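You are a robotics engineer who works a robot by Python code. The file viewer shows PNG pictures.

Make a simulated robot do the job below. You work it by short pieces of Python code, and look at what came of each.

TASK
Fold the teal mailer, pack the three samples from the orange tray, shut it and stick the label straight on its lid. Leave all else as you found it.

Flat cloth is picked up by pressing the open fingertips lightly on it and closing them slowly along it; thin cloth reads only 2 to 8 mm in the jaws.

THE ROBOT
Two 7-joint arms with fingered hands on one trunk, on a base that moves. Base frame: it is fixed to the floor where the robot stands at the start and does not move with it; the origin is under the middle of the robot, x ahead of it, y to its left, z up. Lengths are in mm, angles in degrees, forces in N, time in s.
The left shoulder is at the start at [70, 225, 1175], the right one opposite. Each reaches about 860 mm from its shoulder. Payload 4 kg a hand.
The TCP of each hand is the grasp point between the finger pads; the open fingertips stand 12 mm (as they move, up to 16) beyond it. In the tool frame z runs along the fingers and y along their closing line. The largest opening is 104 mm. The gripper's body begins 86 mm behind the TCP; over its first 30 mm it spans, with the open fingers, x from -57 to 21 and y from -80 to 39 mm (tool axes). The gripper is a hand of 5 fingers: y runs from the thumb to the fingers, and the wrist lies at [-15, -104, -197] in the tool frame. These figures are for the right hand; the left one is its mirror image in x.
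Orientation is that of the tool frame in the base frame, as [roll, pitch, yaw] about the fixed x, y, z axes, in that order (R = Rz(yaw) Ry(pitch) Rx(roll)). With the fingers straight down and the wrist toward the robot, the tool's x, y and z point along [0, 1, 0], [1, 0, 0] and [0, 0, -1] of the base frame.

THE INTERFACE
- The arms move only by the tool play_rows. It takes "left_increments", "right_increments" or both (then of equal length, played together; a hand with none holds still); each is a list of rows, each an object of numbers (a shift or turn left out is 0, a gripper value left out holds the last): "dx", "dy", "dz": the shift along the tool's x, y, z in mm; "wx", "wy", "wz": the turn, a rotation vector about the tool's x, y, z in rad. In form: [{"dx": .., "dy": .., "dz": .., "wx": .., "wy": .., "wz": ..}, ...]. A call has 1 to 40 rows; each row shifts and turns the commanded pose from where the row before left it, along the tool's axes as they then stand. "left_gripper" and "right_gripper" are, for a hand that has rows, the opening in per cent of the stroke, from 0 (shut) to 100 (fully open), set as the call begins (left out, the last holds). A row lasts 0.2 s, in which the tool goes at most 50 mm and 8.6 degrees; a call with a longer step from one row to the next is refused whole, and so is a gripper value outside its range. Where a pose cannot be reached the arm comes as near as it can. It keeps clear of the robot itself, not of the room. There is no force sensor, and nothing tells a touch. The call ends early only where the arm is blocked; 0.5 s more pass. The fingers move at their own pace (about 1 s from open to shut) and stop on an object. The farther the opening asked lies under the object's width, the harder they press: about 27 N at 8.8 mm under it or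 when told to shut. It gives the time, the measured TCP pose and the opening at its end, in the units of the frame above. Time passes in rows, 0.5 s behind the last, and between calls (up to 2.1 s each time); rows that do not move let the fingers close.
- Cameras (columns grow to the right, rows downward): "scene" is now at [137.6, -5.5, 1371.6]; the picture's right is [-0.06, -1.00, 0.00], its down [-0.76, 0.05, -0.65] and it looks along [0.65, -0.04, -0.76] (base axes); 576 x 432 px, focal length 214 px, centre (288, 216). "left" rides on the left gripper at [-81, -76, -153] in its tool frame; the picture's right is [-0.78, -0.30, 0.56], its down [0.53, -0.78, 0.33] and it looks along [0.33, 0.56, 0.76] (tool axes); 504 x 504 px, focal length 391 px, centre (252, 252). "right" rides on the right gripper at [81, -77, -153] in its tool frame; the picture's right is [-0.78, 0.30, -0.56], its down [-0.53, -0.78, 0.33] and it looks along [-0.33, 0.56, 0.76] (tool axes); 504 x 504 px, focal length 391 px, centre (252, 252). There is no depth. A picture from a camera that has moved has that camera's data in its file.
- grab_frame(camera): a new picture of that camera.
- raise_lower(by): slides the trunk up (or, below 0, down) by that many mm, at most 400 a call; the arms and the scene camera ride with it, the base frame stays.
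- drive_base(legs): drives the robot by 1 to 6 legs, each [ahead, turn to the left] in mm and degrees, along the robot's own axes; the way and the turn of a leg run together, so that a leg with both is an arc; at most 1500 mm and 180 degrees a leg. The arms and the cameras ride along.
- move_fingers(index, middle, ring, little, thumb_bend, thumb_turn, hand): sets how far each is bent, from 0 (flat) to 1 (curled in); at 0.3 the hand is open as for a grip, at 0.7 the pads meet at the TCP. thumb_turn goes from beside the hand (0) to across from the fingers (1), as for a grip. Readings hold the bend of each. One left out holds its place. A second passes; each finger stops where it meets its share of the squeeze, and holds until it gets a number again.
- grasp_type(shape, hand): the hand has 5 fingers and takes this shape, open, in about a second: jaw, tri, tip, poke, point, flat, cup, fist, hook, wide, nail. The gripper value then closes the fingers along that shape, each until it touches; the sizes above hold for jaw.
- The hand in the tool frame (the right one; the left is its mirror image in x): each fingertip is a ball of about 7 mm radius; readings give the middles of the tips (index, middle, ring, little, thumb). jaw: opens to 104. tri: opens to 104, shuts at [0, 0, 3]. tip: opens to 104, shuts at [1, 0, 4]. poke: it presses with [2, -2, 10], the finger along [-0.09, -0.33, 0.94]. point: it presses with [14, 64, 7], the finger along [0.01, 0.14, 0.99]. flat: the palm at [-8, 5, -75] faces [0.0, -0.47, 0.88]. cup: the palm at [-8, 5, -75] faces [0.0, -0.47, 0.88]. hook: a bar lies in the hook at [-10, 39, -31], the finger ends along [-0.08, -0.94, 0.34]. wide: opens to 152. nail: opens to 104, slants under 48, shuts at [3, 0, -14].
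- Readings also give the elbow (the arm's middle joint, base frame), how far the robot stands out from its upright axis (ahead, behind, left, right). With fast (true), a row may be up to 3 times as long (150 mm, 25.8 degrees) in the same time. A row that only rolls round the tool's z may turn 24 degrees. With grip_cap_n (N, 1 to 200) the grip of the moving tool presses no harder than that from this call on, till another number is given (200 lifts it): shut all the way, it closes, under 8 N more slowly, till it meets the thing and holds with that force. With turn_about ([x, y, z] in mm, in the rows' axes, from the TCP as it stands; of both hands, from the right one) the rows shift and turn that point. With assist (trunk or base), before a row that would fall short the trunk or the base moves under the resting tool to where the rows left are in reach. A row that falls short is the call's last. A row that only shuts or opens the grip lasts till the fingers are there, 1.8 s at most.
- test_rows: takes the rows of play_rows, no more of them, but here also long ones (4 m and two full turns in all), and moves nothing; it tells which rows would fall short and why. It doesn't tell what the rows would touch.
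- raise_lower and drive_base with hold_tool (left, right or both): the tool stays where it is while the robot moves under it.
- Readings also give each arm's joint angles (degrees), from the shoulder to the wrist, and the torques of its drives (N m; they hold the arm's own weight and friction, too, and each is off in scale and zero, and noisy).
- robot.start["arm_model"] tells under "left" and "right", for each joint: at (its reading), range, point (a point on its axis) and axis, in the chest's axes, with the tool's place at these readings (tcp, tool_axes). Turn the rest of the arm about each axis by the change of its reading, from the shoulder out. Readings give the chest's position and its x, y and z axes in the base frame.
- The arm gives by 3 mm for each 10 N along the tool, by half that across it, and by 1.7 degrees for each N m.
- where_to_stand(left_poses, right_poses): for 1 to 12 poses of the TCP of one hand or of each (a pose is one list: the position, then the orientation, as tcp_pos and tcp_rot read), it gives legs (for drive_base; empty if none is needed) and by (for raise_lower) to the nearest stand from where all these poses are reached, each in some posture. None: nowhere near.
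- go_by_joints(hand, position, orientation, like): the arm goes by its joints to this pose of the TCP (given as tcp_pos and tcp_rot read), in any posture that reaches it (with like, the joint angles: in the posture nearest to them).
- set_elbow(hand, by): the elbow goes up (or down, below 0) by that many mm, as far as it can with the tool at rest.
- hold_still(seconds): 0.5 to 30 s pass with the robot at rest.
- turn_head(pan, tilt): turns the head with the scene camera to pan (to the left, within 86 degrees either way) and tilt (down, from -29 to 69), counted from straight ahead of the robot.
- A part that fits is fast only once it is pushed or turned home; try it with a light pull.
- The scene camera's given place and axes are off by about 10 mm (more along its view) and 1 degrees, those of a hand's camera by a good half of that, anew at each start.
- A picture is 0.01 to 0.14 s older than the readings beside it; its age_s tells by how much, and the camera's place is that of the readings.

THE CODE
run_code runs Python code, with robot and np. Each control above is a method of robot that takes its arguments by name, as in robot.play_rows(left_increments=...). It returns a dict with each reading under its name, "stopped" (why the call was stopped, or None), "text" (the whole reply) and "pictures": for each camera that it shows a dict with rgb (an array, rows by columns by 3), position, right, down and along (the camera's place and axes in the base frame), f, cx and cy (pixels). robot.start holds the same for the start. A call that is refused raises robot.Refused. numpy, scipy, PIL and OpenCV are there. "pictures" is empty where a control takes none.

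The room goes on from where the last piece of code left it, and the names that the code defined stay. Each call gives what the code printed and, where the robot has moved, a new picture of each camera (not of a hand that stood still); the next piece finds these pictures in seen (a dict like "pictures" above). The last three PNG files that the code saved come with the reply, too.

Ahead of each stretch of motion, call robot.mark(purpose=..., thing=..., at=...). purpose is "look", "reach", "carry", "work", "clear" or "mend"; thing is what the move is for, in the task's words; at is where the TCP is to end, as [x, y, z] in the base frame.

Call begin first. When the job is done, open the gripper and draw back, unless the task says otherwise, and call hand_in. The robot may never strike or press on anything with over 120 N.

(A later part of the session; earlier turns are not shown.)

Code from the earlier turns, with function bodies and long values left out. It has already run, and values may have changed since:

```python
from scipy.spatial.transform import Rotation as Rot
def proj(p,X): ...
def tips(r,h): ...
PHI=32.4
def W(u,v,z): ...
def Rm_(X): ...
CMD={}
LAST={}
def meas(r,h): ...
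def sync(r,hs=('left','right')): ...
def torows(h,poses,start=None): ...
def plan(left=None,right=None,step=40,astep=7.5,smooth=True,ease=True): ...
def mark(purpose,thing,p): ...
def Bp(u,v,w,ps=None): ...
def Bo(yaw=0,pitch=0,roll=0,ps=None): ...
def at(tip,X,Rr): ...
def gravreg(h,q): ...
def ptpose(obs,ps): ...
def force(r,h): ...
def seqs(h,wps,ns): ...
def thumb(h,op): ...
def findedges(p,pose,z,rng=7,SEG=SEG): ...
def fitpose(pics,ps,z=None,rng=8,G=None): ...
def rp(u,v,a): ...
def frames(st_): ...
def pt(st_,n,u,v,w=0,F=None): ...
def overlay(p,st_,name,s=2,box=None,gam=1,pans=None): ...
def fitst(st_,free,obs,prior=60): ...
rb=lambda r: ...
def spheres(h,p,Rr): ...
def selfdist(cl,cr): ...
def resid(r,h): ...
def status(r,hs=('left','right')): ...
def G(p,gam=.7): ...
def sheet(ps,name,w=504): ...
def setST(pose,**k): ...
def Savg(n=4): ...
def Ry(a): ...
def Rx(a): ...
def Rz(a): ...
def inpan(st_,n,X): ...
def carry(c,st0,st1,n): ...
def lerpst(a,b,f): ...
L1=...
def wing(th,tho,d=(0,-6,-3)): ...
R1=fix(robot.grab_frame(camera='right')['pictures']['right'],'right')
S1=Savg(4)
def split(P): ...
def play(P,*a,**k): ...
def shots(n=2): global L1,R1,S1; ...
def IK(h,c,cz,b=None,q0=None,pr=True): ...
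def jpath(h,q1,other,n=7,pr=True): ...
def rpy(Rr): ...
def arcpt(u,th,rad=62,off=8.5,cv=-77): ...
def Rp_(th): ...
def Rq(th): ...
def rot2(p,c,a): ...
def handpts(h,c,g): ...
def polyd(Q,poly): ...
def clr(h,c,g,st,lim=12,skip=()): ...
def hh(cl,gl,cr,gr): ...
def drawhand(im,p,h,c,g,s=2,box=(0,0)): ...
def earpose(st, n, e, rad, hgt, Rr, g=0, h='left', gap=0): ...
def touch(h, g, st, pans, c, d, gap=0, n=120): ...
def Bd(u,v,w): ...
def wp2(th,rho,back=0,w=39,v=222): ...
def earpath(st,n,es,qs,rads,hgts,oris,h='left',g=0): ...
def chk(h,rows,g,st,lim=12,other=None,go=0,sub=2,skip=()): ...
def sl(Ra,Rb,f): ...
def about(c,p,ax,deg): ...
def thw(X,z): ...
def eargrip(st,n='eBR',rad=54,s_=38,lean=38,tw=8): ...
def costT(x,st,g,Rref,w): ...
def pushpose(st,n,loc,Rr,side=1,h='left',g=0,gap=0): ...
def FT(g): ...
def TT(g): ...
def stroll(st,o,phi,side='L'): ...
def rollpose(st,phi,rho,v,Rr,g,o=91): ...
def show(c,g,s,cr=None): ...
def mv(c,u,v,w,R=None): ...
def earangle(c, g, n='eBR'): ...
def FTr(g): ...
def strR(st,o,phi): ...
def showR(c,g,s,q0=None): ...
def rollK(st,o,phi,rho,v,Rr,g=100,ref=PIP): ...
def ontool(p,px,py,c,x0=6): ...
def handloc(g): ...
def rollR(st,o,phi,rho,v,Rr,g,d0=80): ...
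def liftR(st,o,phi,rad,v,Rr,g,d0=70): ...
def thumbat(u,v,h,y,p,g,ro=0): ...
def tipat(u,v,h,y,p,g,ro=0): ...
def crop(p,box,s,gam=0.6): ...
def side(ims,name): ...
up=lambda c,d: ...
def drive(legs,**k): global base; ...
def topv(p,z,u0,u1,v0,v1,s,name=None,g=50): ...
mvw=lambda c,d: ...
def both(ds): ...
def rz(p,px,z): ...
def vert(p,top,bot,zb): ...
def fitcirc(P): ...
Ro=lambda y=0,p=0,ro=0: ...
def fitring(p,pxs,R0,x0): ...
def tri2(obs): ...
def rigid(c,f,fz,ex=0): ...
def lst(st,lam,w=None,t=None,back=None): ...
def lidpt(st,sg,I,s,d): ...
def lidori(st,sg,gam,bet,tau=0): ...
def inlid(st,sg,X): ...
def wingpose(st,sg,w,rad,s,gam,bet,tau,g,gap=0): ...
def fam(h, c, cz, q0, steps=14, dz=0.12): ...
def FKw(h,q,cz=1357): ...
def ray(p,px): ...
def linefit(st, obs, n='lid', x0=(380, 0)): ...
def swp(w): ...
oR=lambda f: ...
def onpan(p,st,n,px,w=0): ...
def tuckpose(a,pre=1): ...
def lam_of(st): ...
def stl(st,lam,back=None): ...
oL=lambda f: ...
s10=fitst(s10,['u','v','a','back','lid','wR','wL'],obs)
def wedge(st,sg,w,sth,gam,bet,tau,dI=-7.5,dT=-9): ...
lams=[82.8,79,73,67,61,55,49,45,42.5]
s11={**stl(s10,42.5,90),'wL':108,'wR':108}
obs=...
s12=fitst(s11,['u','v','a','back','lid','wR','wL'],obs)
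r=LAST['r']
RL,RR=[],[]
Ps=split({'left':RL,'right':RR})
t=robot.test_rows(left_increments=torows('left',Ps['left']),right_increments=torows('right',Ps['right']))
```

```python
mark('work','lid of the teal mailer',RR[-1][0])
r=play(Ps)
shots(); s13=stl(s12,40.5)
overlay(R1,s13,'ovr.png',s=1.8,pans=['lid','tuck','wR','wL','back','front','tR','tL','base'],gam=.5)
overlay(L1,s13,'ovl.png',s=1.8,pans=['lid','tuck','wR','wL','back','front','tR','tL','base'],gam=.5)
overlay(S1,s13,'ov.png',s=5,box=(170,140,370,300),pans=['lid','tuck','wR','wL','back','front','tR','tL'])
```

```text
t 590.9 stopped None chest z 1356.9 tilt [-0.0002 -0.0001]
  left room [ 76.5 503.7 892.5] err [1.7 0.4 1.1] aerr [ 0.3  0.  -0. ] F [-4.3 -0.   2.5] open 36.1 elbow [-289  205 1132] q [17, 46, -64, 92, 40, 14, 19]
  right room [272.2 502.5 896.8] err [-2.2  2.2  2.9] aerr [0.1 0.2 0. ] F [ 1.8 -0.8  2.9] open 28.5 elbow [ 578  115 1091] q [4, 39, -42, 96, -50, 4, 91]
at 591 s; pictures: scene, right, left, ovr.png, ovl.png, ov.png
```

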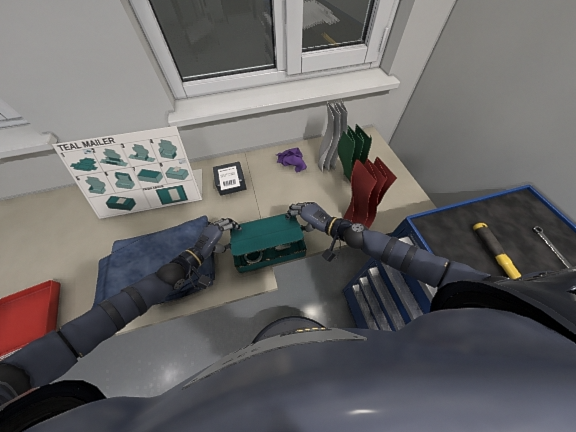

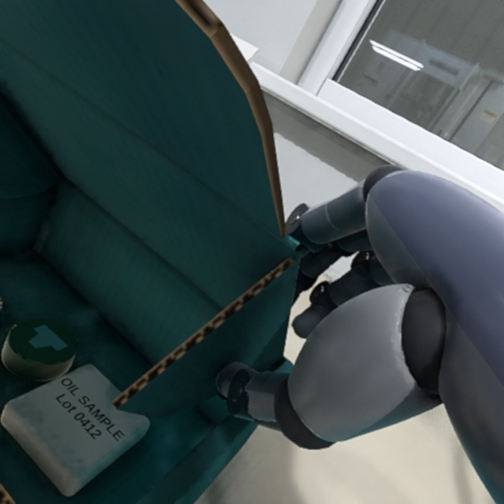

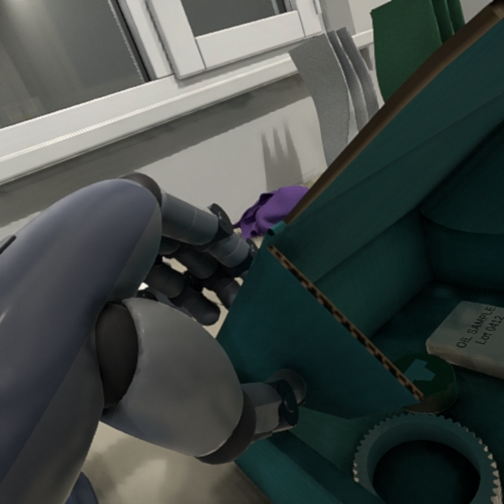

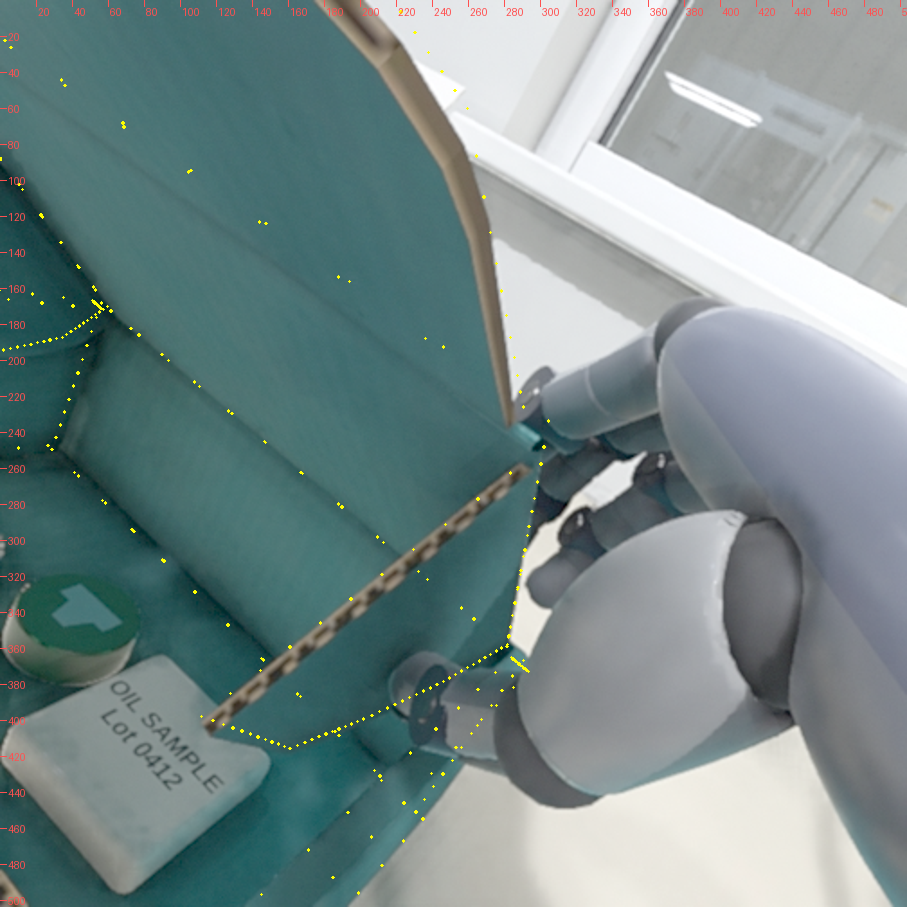

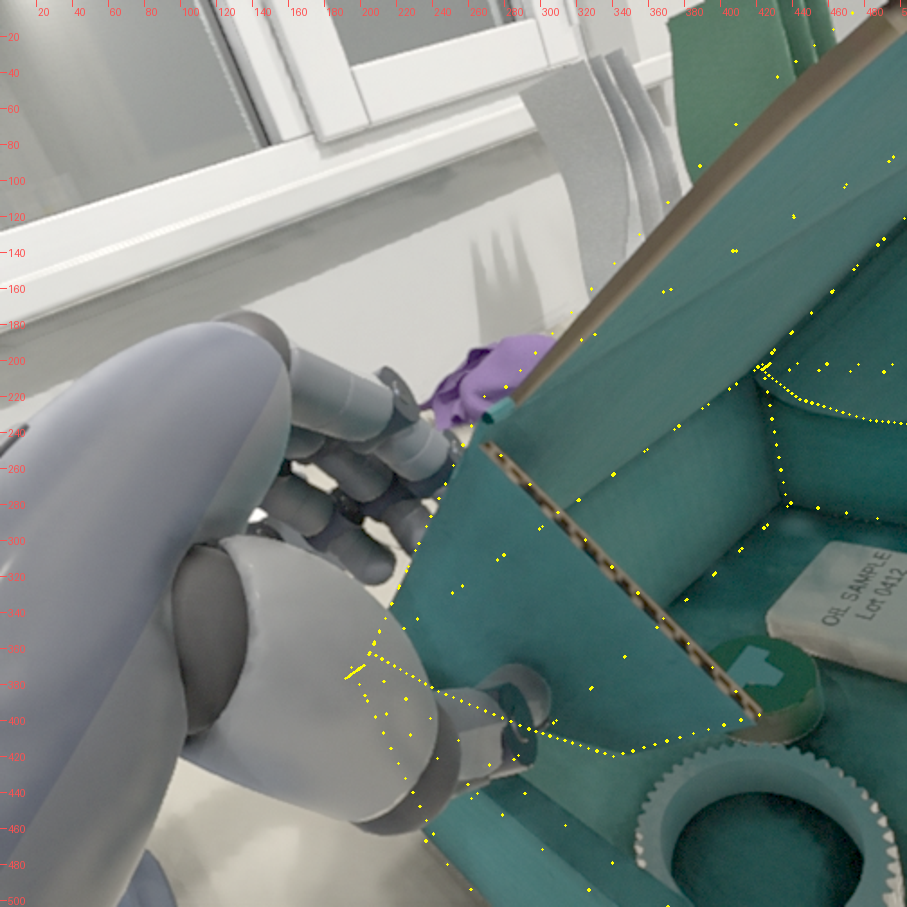

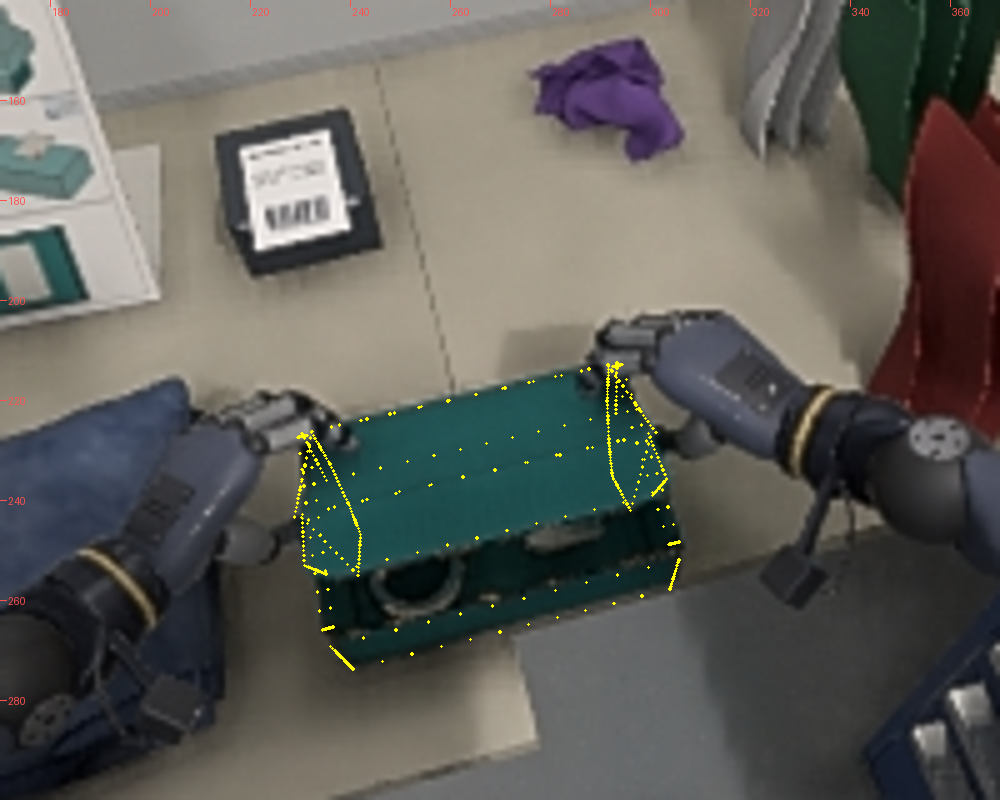

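```python
s13={**stl(s12,39.8),'tuck':9}
gT=50
def tuckth(st,t,rad,pitch,u=0,gap=0,g=gT):
    s={**st,'tuck':t}; return at(TT(g),pt(s,'tuck',u,307+rad,-9-gap),Bo(0,pitch,0))
TS=[(9,50,4),(20,49,5),(33,48,6),(47,47,7),(61,45,8),(75,44,10),(88,42,12),(99,41,14),(108,40,15)]
for t_,rad,p_ in TS:
    c_=tuckth(s13,t_,rad,p_); print(t_,inpan(s13,'base',c_[0]).round(),clr('right',c_,gT,{**s13,'tuck':t_},30),hh(CMD['left'],35,c_,gT),inlid(s13,1,c_[0]+c_[1]@FT(gT)))
c=CMD['right']; cS=tuckth(s13,9,50,4,gap=4); qR=np.array(LAST['r']['right_joint angles'])
qS=IK('right',cS,1357,q0=[30,20,-50,100,0,-70,60])
wp=[(c[0]+Bd(24,3,8),c[1]),(c[0]+Bd(46,0,50),sl(c[1],cS[1],.15)),(Bp(150,-25,190),sl(c[1],cS[1],.45)),(Bp(115,-40,235),sl(c[1],cS[1],.75)),(cS[0]+Bd(30,3,22),cS[1]),cS]
PR=plan(right=wp,step=38,astep=8); chk('right',PR['right'],lambda i:min(50,28+8*i),{**s13,'wR':91},14,other=CMD['left'],go=35)
t=robot.test_rows(right_increments=torows('right',split({'right':PR['right']+[tuckth(s13,*a) for a in TS]})['right'])); print(t['text'][:300])
```

```text
9 [ -0. -45. 216.] {'tuck': (0, 'thT')} (96, 'idx1', 'idxT') [105 152 -46]
20 [  0. -50. 208.] {'lid': (28, 'idxT'), 'tuck': (0, 'thT')} (94, 'idx1', 'idxT') [104 152 -38]
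33 [ -0. -54. 198.] {'lid': (18, 'idxT'), 'tuck': (0, 'thT')} (92, 'idx1', 'idxT') [105 148 -28]
47 [ -0. -55. 187.] {'lid': (10, 'midT'), 'tuck': (0, 'thT')} (89, 'idx1', 'idxT') [105 143 -20]
61 [  0. -53. 177.] {'lid': (4, 'idxT'), 'tuck': (0, 'thT')} (85, 'idx1', 'idxT') [104 135 -14]
75 [ -0. -49. 168.] {'lid': (0, 'idxT'), 'tuck': (0, 'thT')} (80, 'cam', 'cam') [105 127 -10]
88 [  0. -43. 162.] {'lid': (0, 'idxT'), 'tuck': (0, 'thT')} (72, 'cam', 'cam') [104 119 -10]
99 [  0. -37. 158.] {'lid': (1, 'idxT'), 'tuck': (0, 'thT')} (66, 'cam', 'cam') [104 113 -11]
108 [ -0. -32. 155.] {'lid': (3, 'idxT'), 'tuck': (-1, 'thT')} (63, 'cam', 'cam') [105 107 -13]
right [17, 11, -56, 121, -13, -98, 52] e 0.0 elbow [ 430  199 1048] wrist [ 185  326 1190]
0 [116  16 121] {'lid': (-4, 'idxT'), 'tR': (13, 'thT'), 'wR': (-4, 'thT')} (166, 'idxT', 'idxT') wrist [433 359 994]
1 [139  15 146] {'lid': (13, 'idxT')} (190, 'idxT', 'idxT') wrist [ 445  355 1030]
2 [148   3 170] {} (203, 'idxT', 'idxT') wrist [ 437  340 1070]
3 [148 -17 186] {} (209, 'idx2', 'idxT') wrist [ 415  320 1104]
4 [137 -30 206] {} (207, 'idx2', 'idxT') wrist [ 382  311 1141]
5 [116 -37 228] {} (198, 'idx1', 'idxT') wrist [ 338  311 1178]
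6 [ 84 -40 237] {} (174, 'idx1', 'idxT') wrist [ 290  316 1197]
7 [ 47 -40 239] {} (144, 'idx1', 'idxT') wrist [ 238  325 1206]
8 [ 14 -42 229] {'tuck': (12, 'thT')} (112, 'idx1', 'idxT') wrist [ 198  328 1199]
9 [  0 -43 219] {'tuck': (4, 'thT')} (97, 'idx1', 'idxT') wrist [ 185  326 1190]
every row is in reach
right fingertips at the last pose, as now bent (base frame): [[494.0, 118.0, 938.0], [501.0, 103.0, 938.0], [504.0, 86.0, 940.0], [511.0, 72.0, 953.0], [458.0, 88.0, 927.0]]
at 591 s; pictures: scene
```

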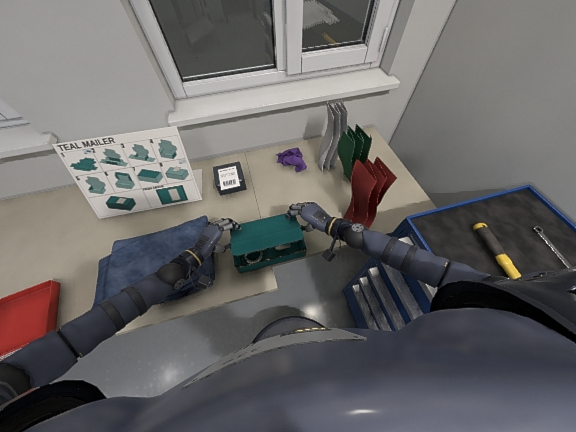

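```python
CMD['right']=(CMD['right'][0]+W(-2.5,2,1.5),CMD['right'][1])
PR=plan(right=wp[:-1]+[tuckth(s13,9,50,4,gap=7)],step=38,astep=8)
mark('reach','tuck flap of the teal mailer',PR['right'][-1][0])
r=play(PR,rg=gT); status(r,['left'])
shots(); s14={**s13,'wR':91}
overlay(R1,s14,'ovr.png',s=1.8,pans=['lid','tuck','wR','wL','back','front','tR','tL','base'],gam=.6)
overlay(L1,s14,'ovl.png',s=1.8,pans=['lid','tuck','wR','wL','back','front','tR','tL','base'],gam=.5)
overlay(S1,s14,'ov.png',s=5,box=(170,140,370,300),pans=['lid','tuck','wR','wL','back','front','tR','tL'])
print(inpan(s14,'tuck',tips(r,'right')[4]).round(1))
```

```text
t 594.0 stopped None chest z 1356.8 tilt [-0.0001  0.0002]
  right room [ 171.8  443.7 1001. ] err [ 0.4 -2.  -1.8] aerr [ 0.5 -0.  -0.1] F [-0.2  0.   0.3] open 51.3 elbow [ 484  296 1120] q [40, 20, -78, 122, 3, -100, 78]
t 594.0 stopped None chest z 1356.8 tilt [-0.0001  0.0002]
  left room [ 76.8 503.9 893. ] err [2.1 0.6 1.6] aerr [ 0.2 -0.1 -0.1] F [-3.8 -0.3  3.9] open 33.9 elbow [-289  205 1132] q [17, 46, -64, 92, 40, 14, 19]
[  0.6 358.5 -13.9]
at 594 s; pictures: scene, right, ovr.png, ovl.png, ov.png
```

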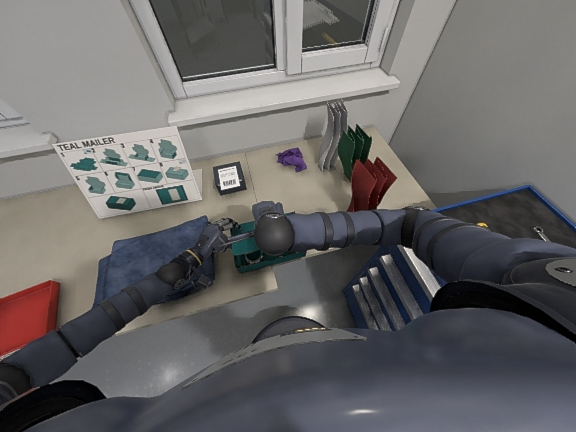

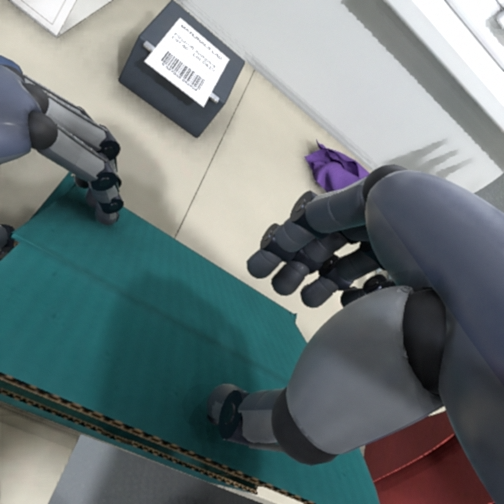

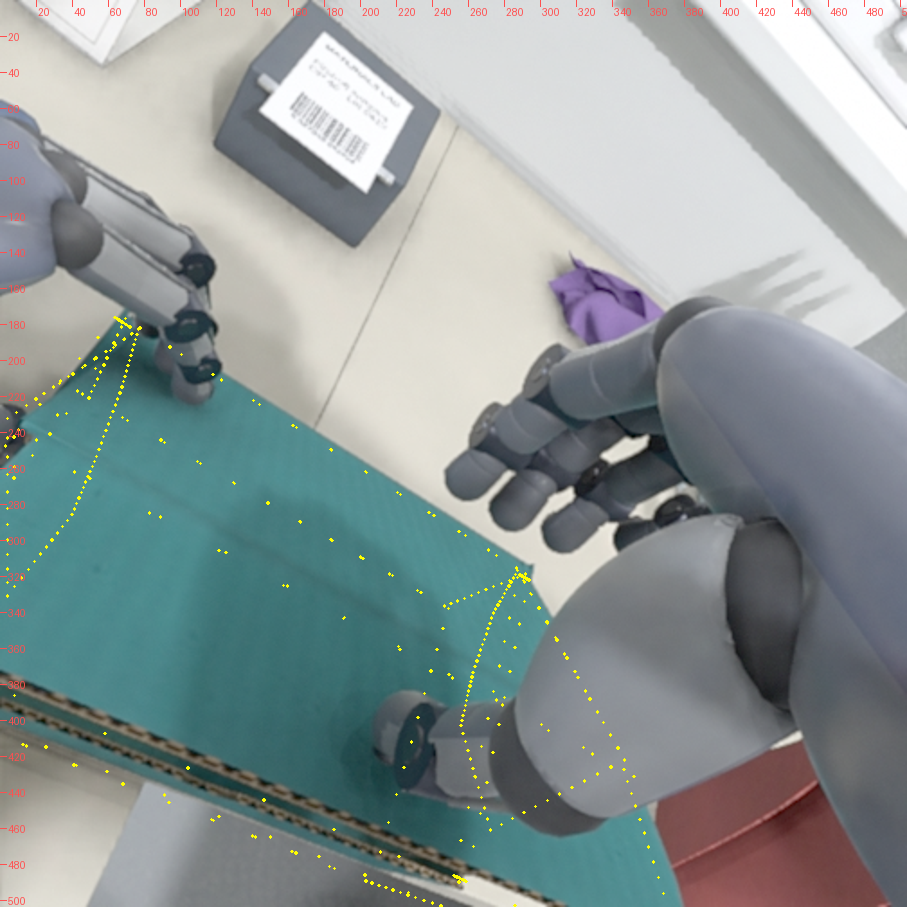

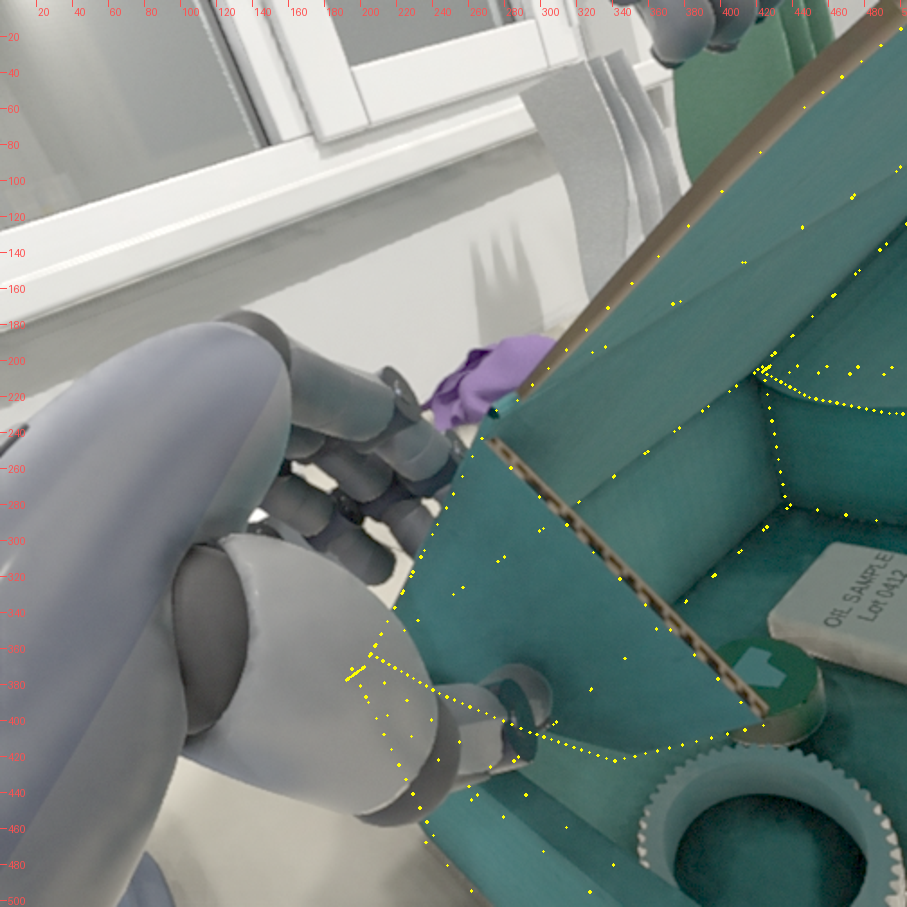

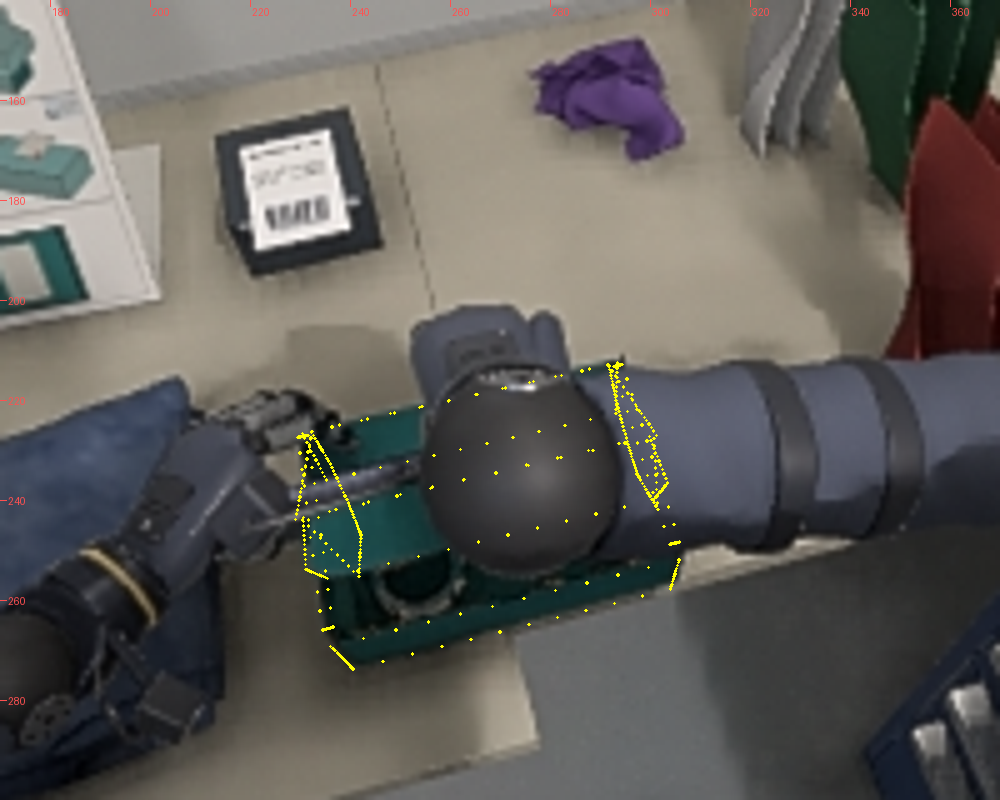

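```python
obs=[(R1,('lid',-110.5,307),(11,236)),(R1,('back',117.5,156),(295,314)),(R1,('back',-117.5,156),(70,173)),(R1,('front',117.5,-153),(256,490)),
(L1,('wL',-110.5,300),(274,243)),(L1,('wL',-177,274),(426,396)),(L1,('lid',-110.5,307),(275,228)),(L1,('base',112.8,77,1.5),(437,281)),(L1,('lid',110.5,157),(422,211)),
(S1,('base',-121,-77),(240,272.3)),(S1,('base',121,-77),(304.8,255.5))]
s15=fitst(s14,['u','v','a','back','lid','wL','front'],obs); print(lam_of(s15))
linefit(s15,[(R1,(0,376)),(R1,(290,497)),(S1,(240,254.5))],n='tuck',x0=(373,0))
print(inpan(s15,'tuck',tips(r,'right')[4]).round(1), np.array([inlid(s15,-1,x) for x in tips(r,'left')]).tolist())
overlay(R1,s15,'ovr.png',s=1.8,pans=['lid','tuck','back','front','tR','tL'],gam=.6)
```

```text
{'u': 174.5, 'v': 487.4, 'a': -1.1, 'back': 89.8, 'lid': 50.7, 'wL': 109.6, 'front': 92.3} res [-6.4  2.  -0.7  4.9  4.1  4.2 -0.1 -0.  -2.7 -1.6 -2.2 -0.3  3.3  0.3
 -0.8  1.3 -2.1 -5.8  0.2  1.5  0.8  2.1]
39.5
[367.3   5. ] [-0.7  0.7 -0. ]
[ -1.5 359.9 -13.9] [[29, 67, -6], [17, 55, -9], [3, 46, -13], [-13, 44, -21], [5, 71, 38]]
at 594 s; pictures: ovr.png
```

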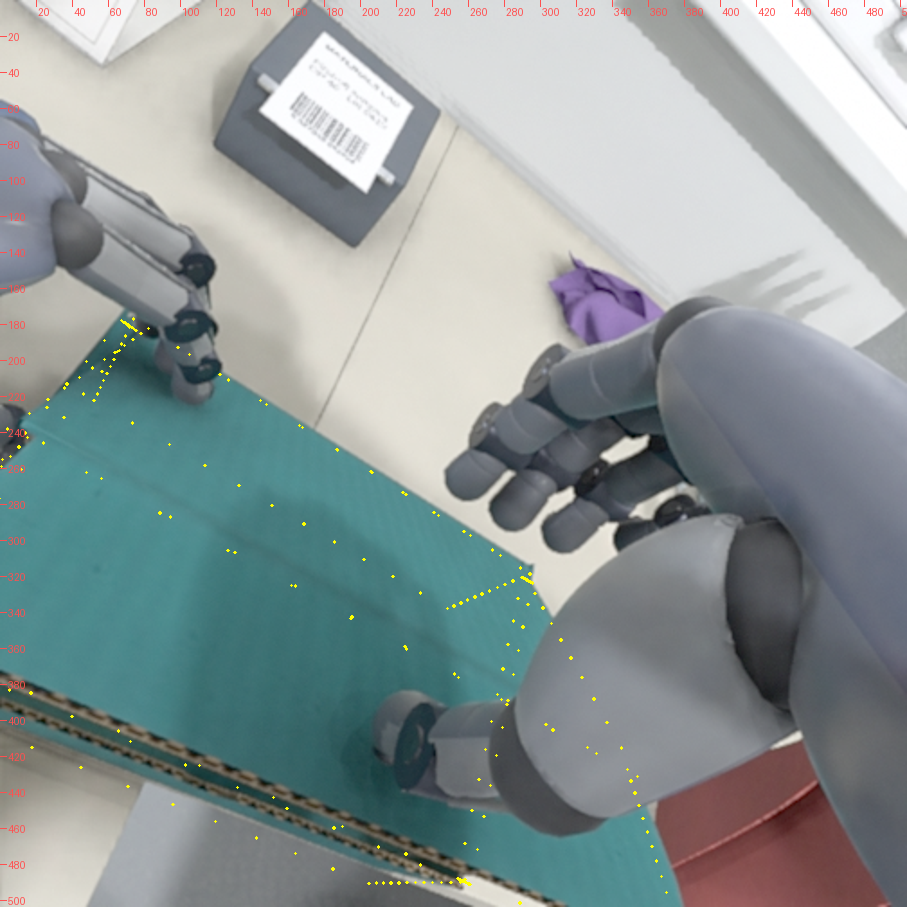

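```python
for lam in (39.5,41.5):
    st=stl(s15,lam)
    print(lam,[onpan(R1,st,'tuck',px,-1.5).tolist() for px in [(0,373),(150,435),(290,495),(15,238),(120,292),(240,355)]], inpan(st,'tuck',tips(r,'right')[4]).round(1))
print(proj(R1,tips(r,'right')[[0,1,2,4]]).round(), proj(R1,tips(r,'left')[[0,1]]).round())
print(proj(L1,tips(r,'right')[[0,1,2]]).round())
```

```text
39.5 [[-80.7, 372.7], [-26.9, 371.6], [41.0, 371.1], [-107.3, 305.8], [-56.0, 302.5], [19.4, 298.8]] [ -1.5 359.9 -13.9]
41.5 [[-80.7, 380.5], [-30.6, 379.4], [32.7, 379.0], [-106.0, 314.8], [-57.2, 311.5], [14.8, 307.7]] [ -1.5 361.1  -6.9]
[[261. 272.]
 [287. 289.]
 [316. 302.]
 [226. 416.]] [[106. 217.]
 [ 94. 200.]]
[[388.  11.]
 [411.   3.]
 [431. -12.]]
at 594 s; pictures: none, as the robot has not moved
```

```python
s15=stl(s15,39.8); pose=np.array([*W(s15['u'],s15['v'],0)[:2],s15['a']+PHI])
CMD['right']=(CMD['right'][0]+W(0.4,-2,-1),CMD['right'][1])
TS=[(9,49,4),(19,48,5),(32,47,6),(46,45.5,7.5),(60,44,9),(74,43,11.5),(87,41.5,13.5),(98,40,14),(107,39,13.5)]
rowsT=[tuckth(s15,*a) for a in TS]
mark('work','tuck flap of the teal mailer',rowsT[-1][0])
r=play({'right':rowsT[:5]}); status(r,['left'])
shots(); s16={**s15,'tuck':60}
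overlay(R1,s16,'ovr.png',s=1.8,pans=['lid','tuck','back','front','tR','tL'],gam=.6)
overlay(L1,s16,'ovl.png',s=1.8,pans=['lid','tuck','wR','wL','back','front','tR','tL','base'],gam=.5)
```

```text
t 595.5 stopped None chest z 1356.1 tilt [-0.0001  0.0001]
  right room [172.5 437.7 958.5] err [-1.   0.6 -1.2] aerr [ 0.4 -0.   0.1] F [ 0.3 -0.7  2. ] open 51.3 elbow [ 496  275 1108] q [37, 22, -84, 119, -7, -94, 83]
t 595.5 stopped None chest z 1356.1 tilt [-0.0001  0.0001]
  left room [ 76.3 503.8 891.2] err [ 1.6  0.6 -0.2] aerr [ 0.1  0.1 -0.2] F [-4.  -2.   1.2] open 35.1 elbow [-291  202 1128] q [17, 46, -64, 92, 40, 14, 19]
at 595 s; pictures: scene, right, ovr.png, ovl.png
```

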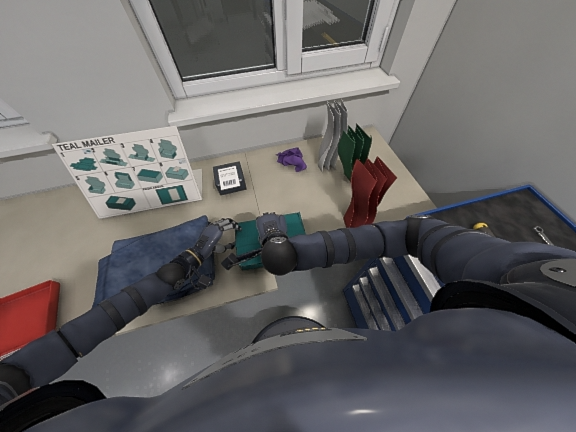

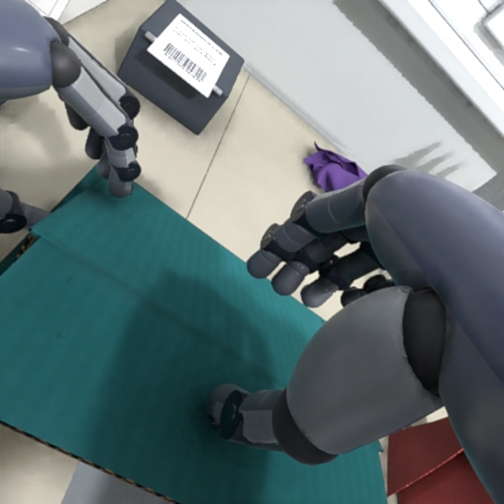

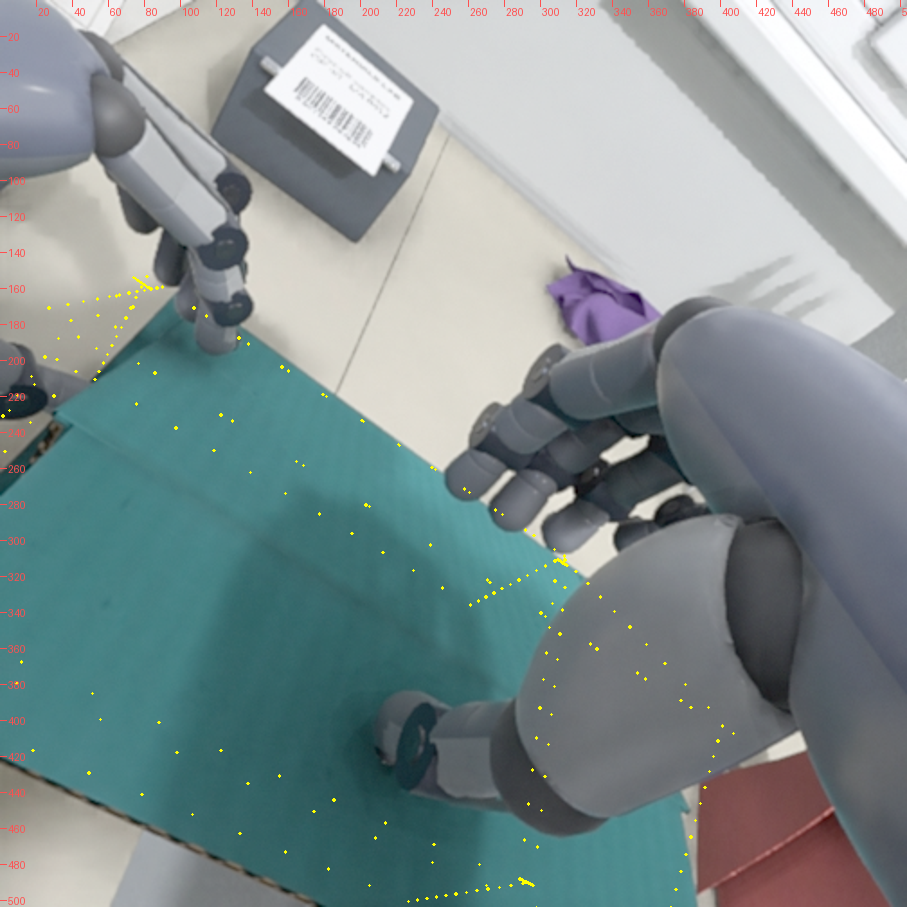

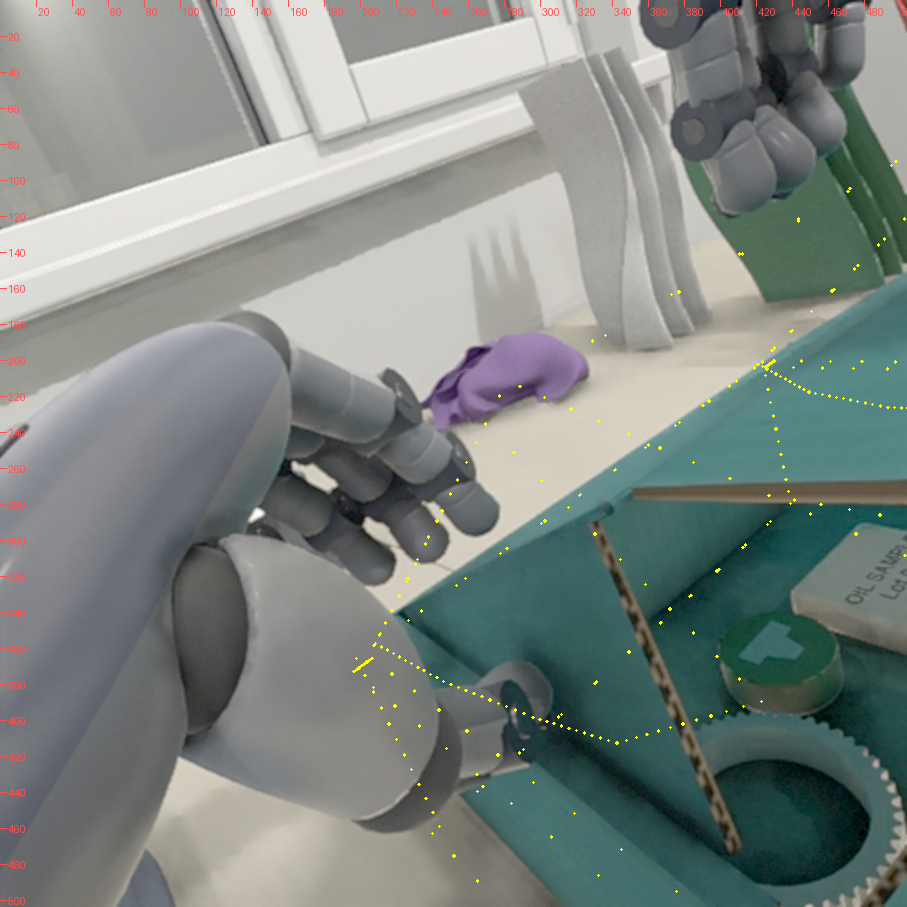

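```python
obs=[(R1,('lid',-110.5,307),(31,230)),(R1,('lid',110.5,307),(382,447)),(R1,('back',-117.5,156),(96,167)),
(L1,('wL',-110.5,300),(330,290)),(L1,('wL',-177,274),(408,472)),(L1,('lid',-110.5,307),(337,282)),(L1,('back',-117.5,156),(220,339))]
s16=fitst({**s15,'wL':92,'tuck':37},['u','v','a','lid','wL'],obs); print(lam_of(s16))
overlay(S1,s16,'ov.png',s=6,box=(200,190,340,290),pans=['lid','tuck','back','front','tR','tL'])
overlay(R1,s16,'ovr.png',s=1.8,pans=['lid','tuck','back','front','tR','tL'],gam=.6)
overlay(L1,s16,'ovl.png',s=1.8,pans=['lid','tuck','wL','back','front','tR','tL','base'],gam=.5)
r=LAST['r']
print(inpan(s16,'tuck',tips(r,'right')[4]).round(1), np.array([inlid(s16,-1,x) for x in tips(r,'left')]).tolist())
```

```text
{'u': 185.9, 'v': 491.0, 'a': -3.4, 'lid': 60.9, 'wL': 90.3} res [-4.  -1.9  3.   0.7  8.6 -7.7  0.6 -1.5 -1.3 -1.   5.7  0.8 -8.7  8. ]
29.300000000000004
[ -8.5 337.5 -19.9] [[16, 71, -11], [4, 59, -13], [-11, 50, -15], [-26, 47, -23], [-7, 84, 31]]
at 595 s; pictures: ov.png, ovr.png, ovl.png
```

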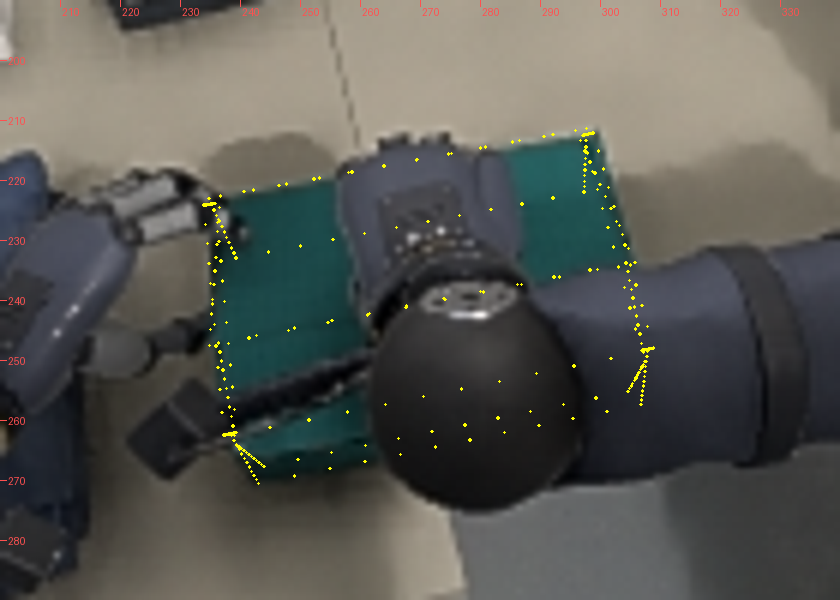

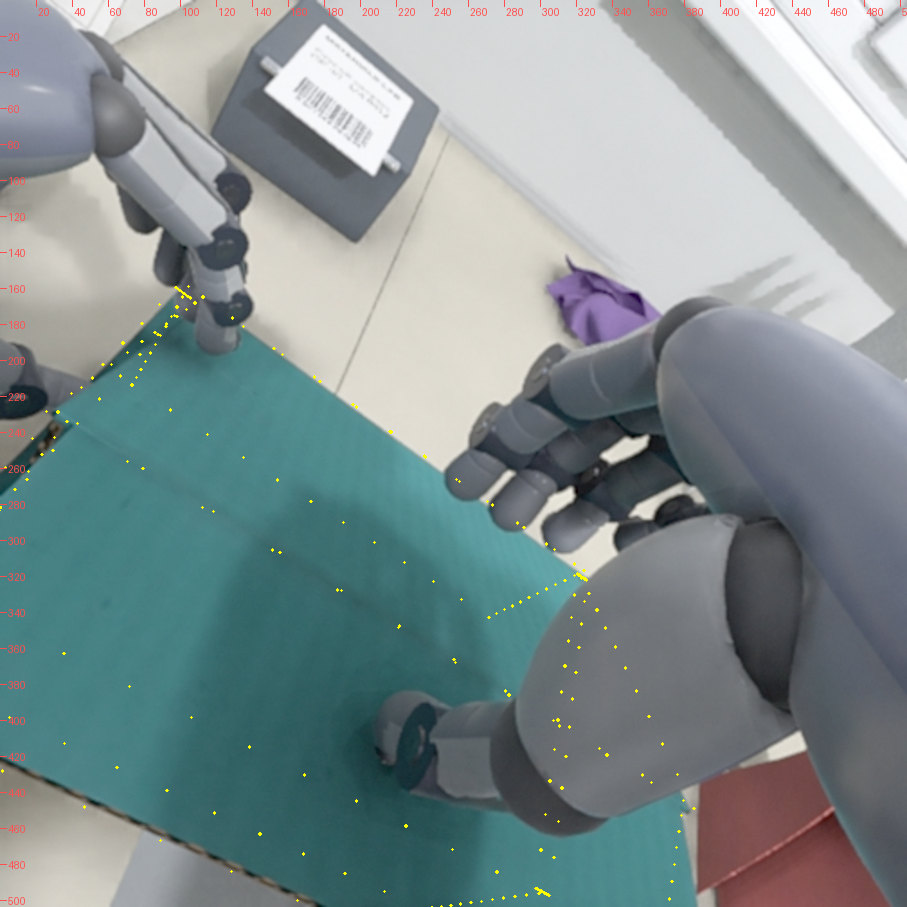

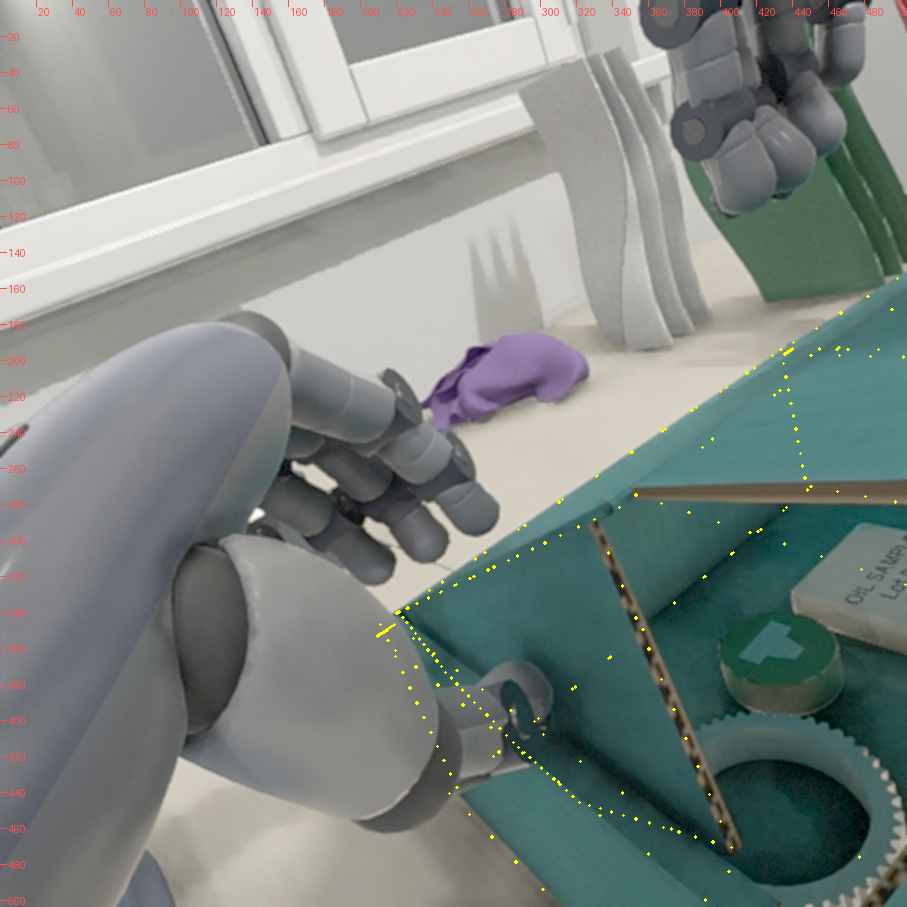

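```python
r=LAST['r']; cL=meas(r,'left'); print('L axes box',[inpan(s16,'base',Bp(0,0,0)*0+frames(s16)['base'][1]+cL[1][:,k]).round(2) for k in range(3)])
for g in (34,60,80,100):
    L=handloc(g); print(g,[(n,p.round().tolist(),round(r_,1)) for p,r_,n in L if n.startswith('th')][::3], [(n,p.round().tolist()) for p,r_,n in L if n.startswith('idx')][::3])
print({k:v for k,v in r.items() if 'bend' in k or 'finger' in k})
for t_ in (14,18,22): print(t_,inpan({**s16,'tuck':t_},'tuck',tips(r,'right')[4]).round(1),[onpan(R1,{**s16,'tuck':t_},'tuck',px,-1.5).tolist() for px in [(0,422),(176,501)]], onpan(L1,{**s16,'tuck':t_},'tuck',(500,273),0))
```

```text
L axes box [array([-0.72,  0.62, -0.32]), array([0.36, 0.72, 0.59]), array([ 0.6 ,  0.31, -0.74])]
34 [('th0', [0.0, -22.0, -92.0], np.float64(18.0)), ('th1', [0.0, -34.0, -46.0], np.float64(13.0)), ('th2', [0.0, -31.0, -19.0], np.float64(9.5)), ('thT', [0.0, -26.0, 3.0], 7.5)] [('idx0', [6.0, 33.0, -73.0]), ('idx1', [6.0, 38.0, -29.0]), ('idx2', [6.0, 31.0, -6.0]), ('idxT', [6.0, 25.0, 6.0])]
60 [('th0', [0.0, -22.0, -92.0], np.float64(18.0)), ('th1', [0.0, -40.0, -46.0], np.float64(13.0)), ('th2', [0.0, -41.0, -19.0], np.float64(9.5)), ('thT', [0.0, -39.0, 3.0], 7.5)] [('idx0', [6.0, 33.0, -73.0]), ('idx1', [6.0, 43.0, -30.0]), ('idx2', [6.0, 41.0, -7.0]), ('idxT', [6.0, 38.0, 6.0])]
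80 [('th0', [0.0, -22.0, -92.0], np.float64(18.0)), ('th1', [0.0, -44.0, -46.0], np.float64(13.0)), ('th2', [0.0, -49.0, -19.0], np.float64(9.5)), ('thT', [0.0, -50.0, 3.0], 7.5)] [('idx0', [6.0, 33.0, -73.0]), ('idx1', [6.0, 46.0, -31.0]), ('idx2', [6.0, 49.0, -8.0]), ('idxT', [6.0, 49.0, 5.0])]
100 [('th0', [0.0, -22.0, -92.0], np.float64(18.0)), ('th1', [0.0, -48.0, -46.0], np.float64(13.0)), ('th2', [0.0, -57.0, -19.0], np.float64(9.5)), ('thT', [0.0, -60.0, 3.0], 7.5)] [('idx0', [6.0, 33.0, -73.0]), ('idx1', [6.0, 50.0, -32.0]), ('idx2', [6.0, 57.0, -9.0]), ('idxT', [6.0, 59.0, 4.0])]
{'left_bend': [0.57, 0.56, 0.56, 0.56, 0.56, 1.0], 'left_fingertips': [[-6.4, 24.0, 4.1], [11.0, 24.9, 3.4], [27.7, 25.0, -0.4], [41.3, 27.0, -11.7], [-0.1, -24.7, 3.1]], 'right_bend': [0.5, 0.5, 0.5, 0.5, 0.5, 1.0], 'right_fingertips': [[6.0, 32.6, 3.4], [-11.0, 33.1, 3.1], [-27.3, 33.7, -0.4], [-42.9, 36.7, -13.6], [-0.3, -34.4, 3.4]]}
14 [ -8.5 342.9  -6.4] [[-77.3, 379.7], [-18.1, 380.0]] [-109.6  350.8]
18 [ -8.5 342.3  -8.9] [[-77.1, 377.3], [-15.5, 377.6]] [-104.2  346.9]
22 [ -8.5 341.6 -11.3] [[-76.8, 375.4], [-13.0, 375.7]] [-99.6 343.9]
at 595 s; pictures: none, as the robot has not moved
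```

```python
s16['tuck']=18; pose=np.array([*W(s16['u'],s16['v'],0)[:2],s16['a']+PHI])
s17={**stl(s16,47),'tuck':11,'wL':91,'wR':91}
gP=78
RP=lidori(stl(s16,44),-1,6,62,0)
def thL(u,v,h,Rr=RP,g=gP): return at(TT(g),Bp(u,v,h),Rr)
cL=meas(LAST['r'],'left'); print(inpan(s16,'base',tips(LAST['r'],'left')[4]).round(1), np.degrees(Rot.from_matrix(RP@cL[1].T).magnitude()))
sync(LAST['r'])
La=[thL(-124,-13,97,sl(cL[1],RP,.1),33),thL(-135,-20,104,sl(cL[1],RP,.3),33),thL(-142,-24,110,sl(cL[1],RP,.5),33)]
Lb=[thL(-143,-32,105,sl(cL[1],RP,.7),55),thL(-140,-42,99,sl(cL[1],RP,.9),gP),thL(-134,-47,96)]
Ra=[tuckth({**stl(s16,lam)},t_,rad,p_,u=u_,gap=gp) for lam,t_,rad,p_,u_,gp in [(32,15,38,8,-12,1),(37,12,43,6,-19,2),(41,11,47,4,-26,2),(45,11,49,2,-32,1),(47,11,50,1,-35,0),(47,11,50,1,-35,0)]]
for i,(a,b,g_,lam) in enumerate(zip(La+Lb,Ra,[33,33,33,55,78,78],[32,37,41,45,47,47])):
    st={**stl(s17,lam)}; print(i,clr('left',a,g_,st,14),hh(a,g_,b,gT),Rm_(a[0]+a[1]@[15,-104,-197]).round(),clr('right',b,gT,st,10))
cIn=thL(-103,-47,88); print(clr('left',cIn,gP,s17,25),clr('left',cIn,gP,stl(s17,41.5),25))
Ps=split({'left':La+Lb+[cIn],'right':Ra+[Ra[-1]]})
t=robot.test_rows(left_increments=torows('left',Ps['left']),right_increments=torows('right',Ps['right'])); print(t['text'][:200])
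topv(S1,828,-300,100,300,600,2,'tv.png')
```

```text
[-117.1  -10.6   93.3] 26.34653074473068
0 {'lid': (1, 'idxT'), 'oL': (11, 'thT'), 'tL': (10, 'thT'), 'wL': (3, 'midT')} (92, 'idx1', 'idxT') [-109.  387.  968.] {'tuck': (-2, 'thT')}
1 {'lid': (-1, 'idxT'), 'wL': (-1, 'idxT')} (98, 'idx2', 'idxT') [-129.  382.  959.] {'tuck': (1, 'thT')}
2 {'lid': (7, 'idxT'), 'wL': (5, 'idxT')} (101, 'idx2', 'idxT') [-144.  381.  949.] {'tuck': (2, 'thT')}
3 {'lid': (9, 'idxT'), 'wL': (9, 'idxT')} (95, 'idxT', 'idxT') [-148.  384.  934.] {'tuck': (1, 'thT')}
4 {} (86, 'idxT', 'idxT') [-148.  384.  919.] {'tuck': (0, 'thT')}
5 {'lid': (8, 'idxT'), 'oL': (13, 'thT'), 'tL': (13, 'thT'), 'wL': (9, 'idxT')} (84, 'idxT', 'idxT') [-145.  380.  908.] {'tuck': (0, 'thT')}
{'front': (20, 'th2'), 'lid': (-1, 'idx1'), 'eFL': (12, 'th2'), 'oL': (7, 'th2'), 'tL': (3, 'th2'), 'iL': (4, 'th2'), 'wL': (0, 'idx1')} {'front': (20, 'th2'), 'lid': (10, 'idx1'), 'eFL': (12, 'th2'), 'oL': (7, 'th2'), 'tL': (3, 'th2'), 'iL': (4, 'th2'), 'wL': (-2, 'th2')}
every row is in reach
left fingertips at the last pose, as now bent (base frame): [[469.0, 187.0, 925.0], [476.0, 199.0, 915.0], [479.0, 214.0, 907.0], [477.0, 233.0, 905.0], [438.0, 180.0, 886.0]]
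ri
at 595 s; pictures: scene, tv.png
```

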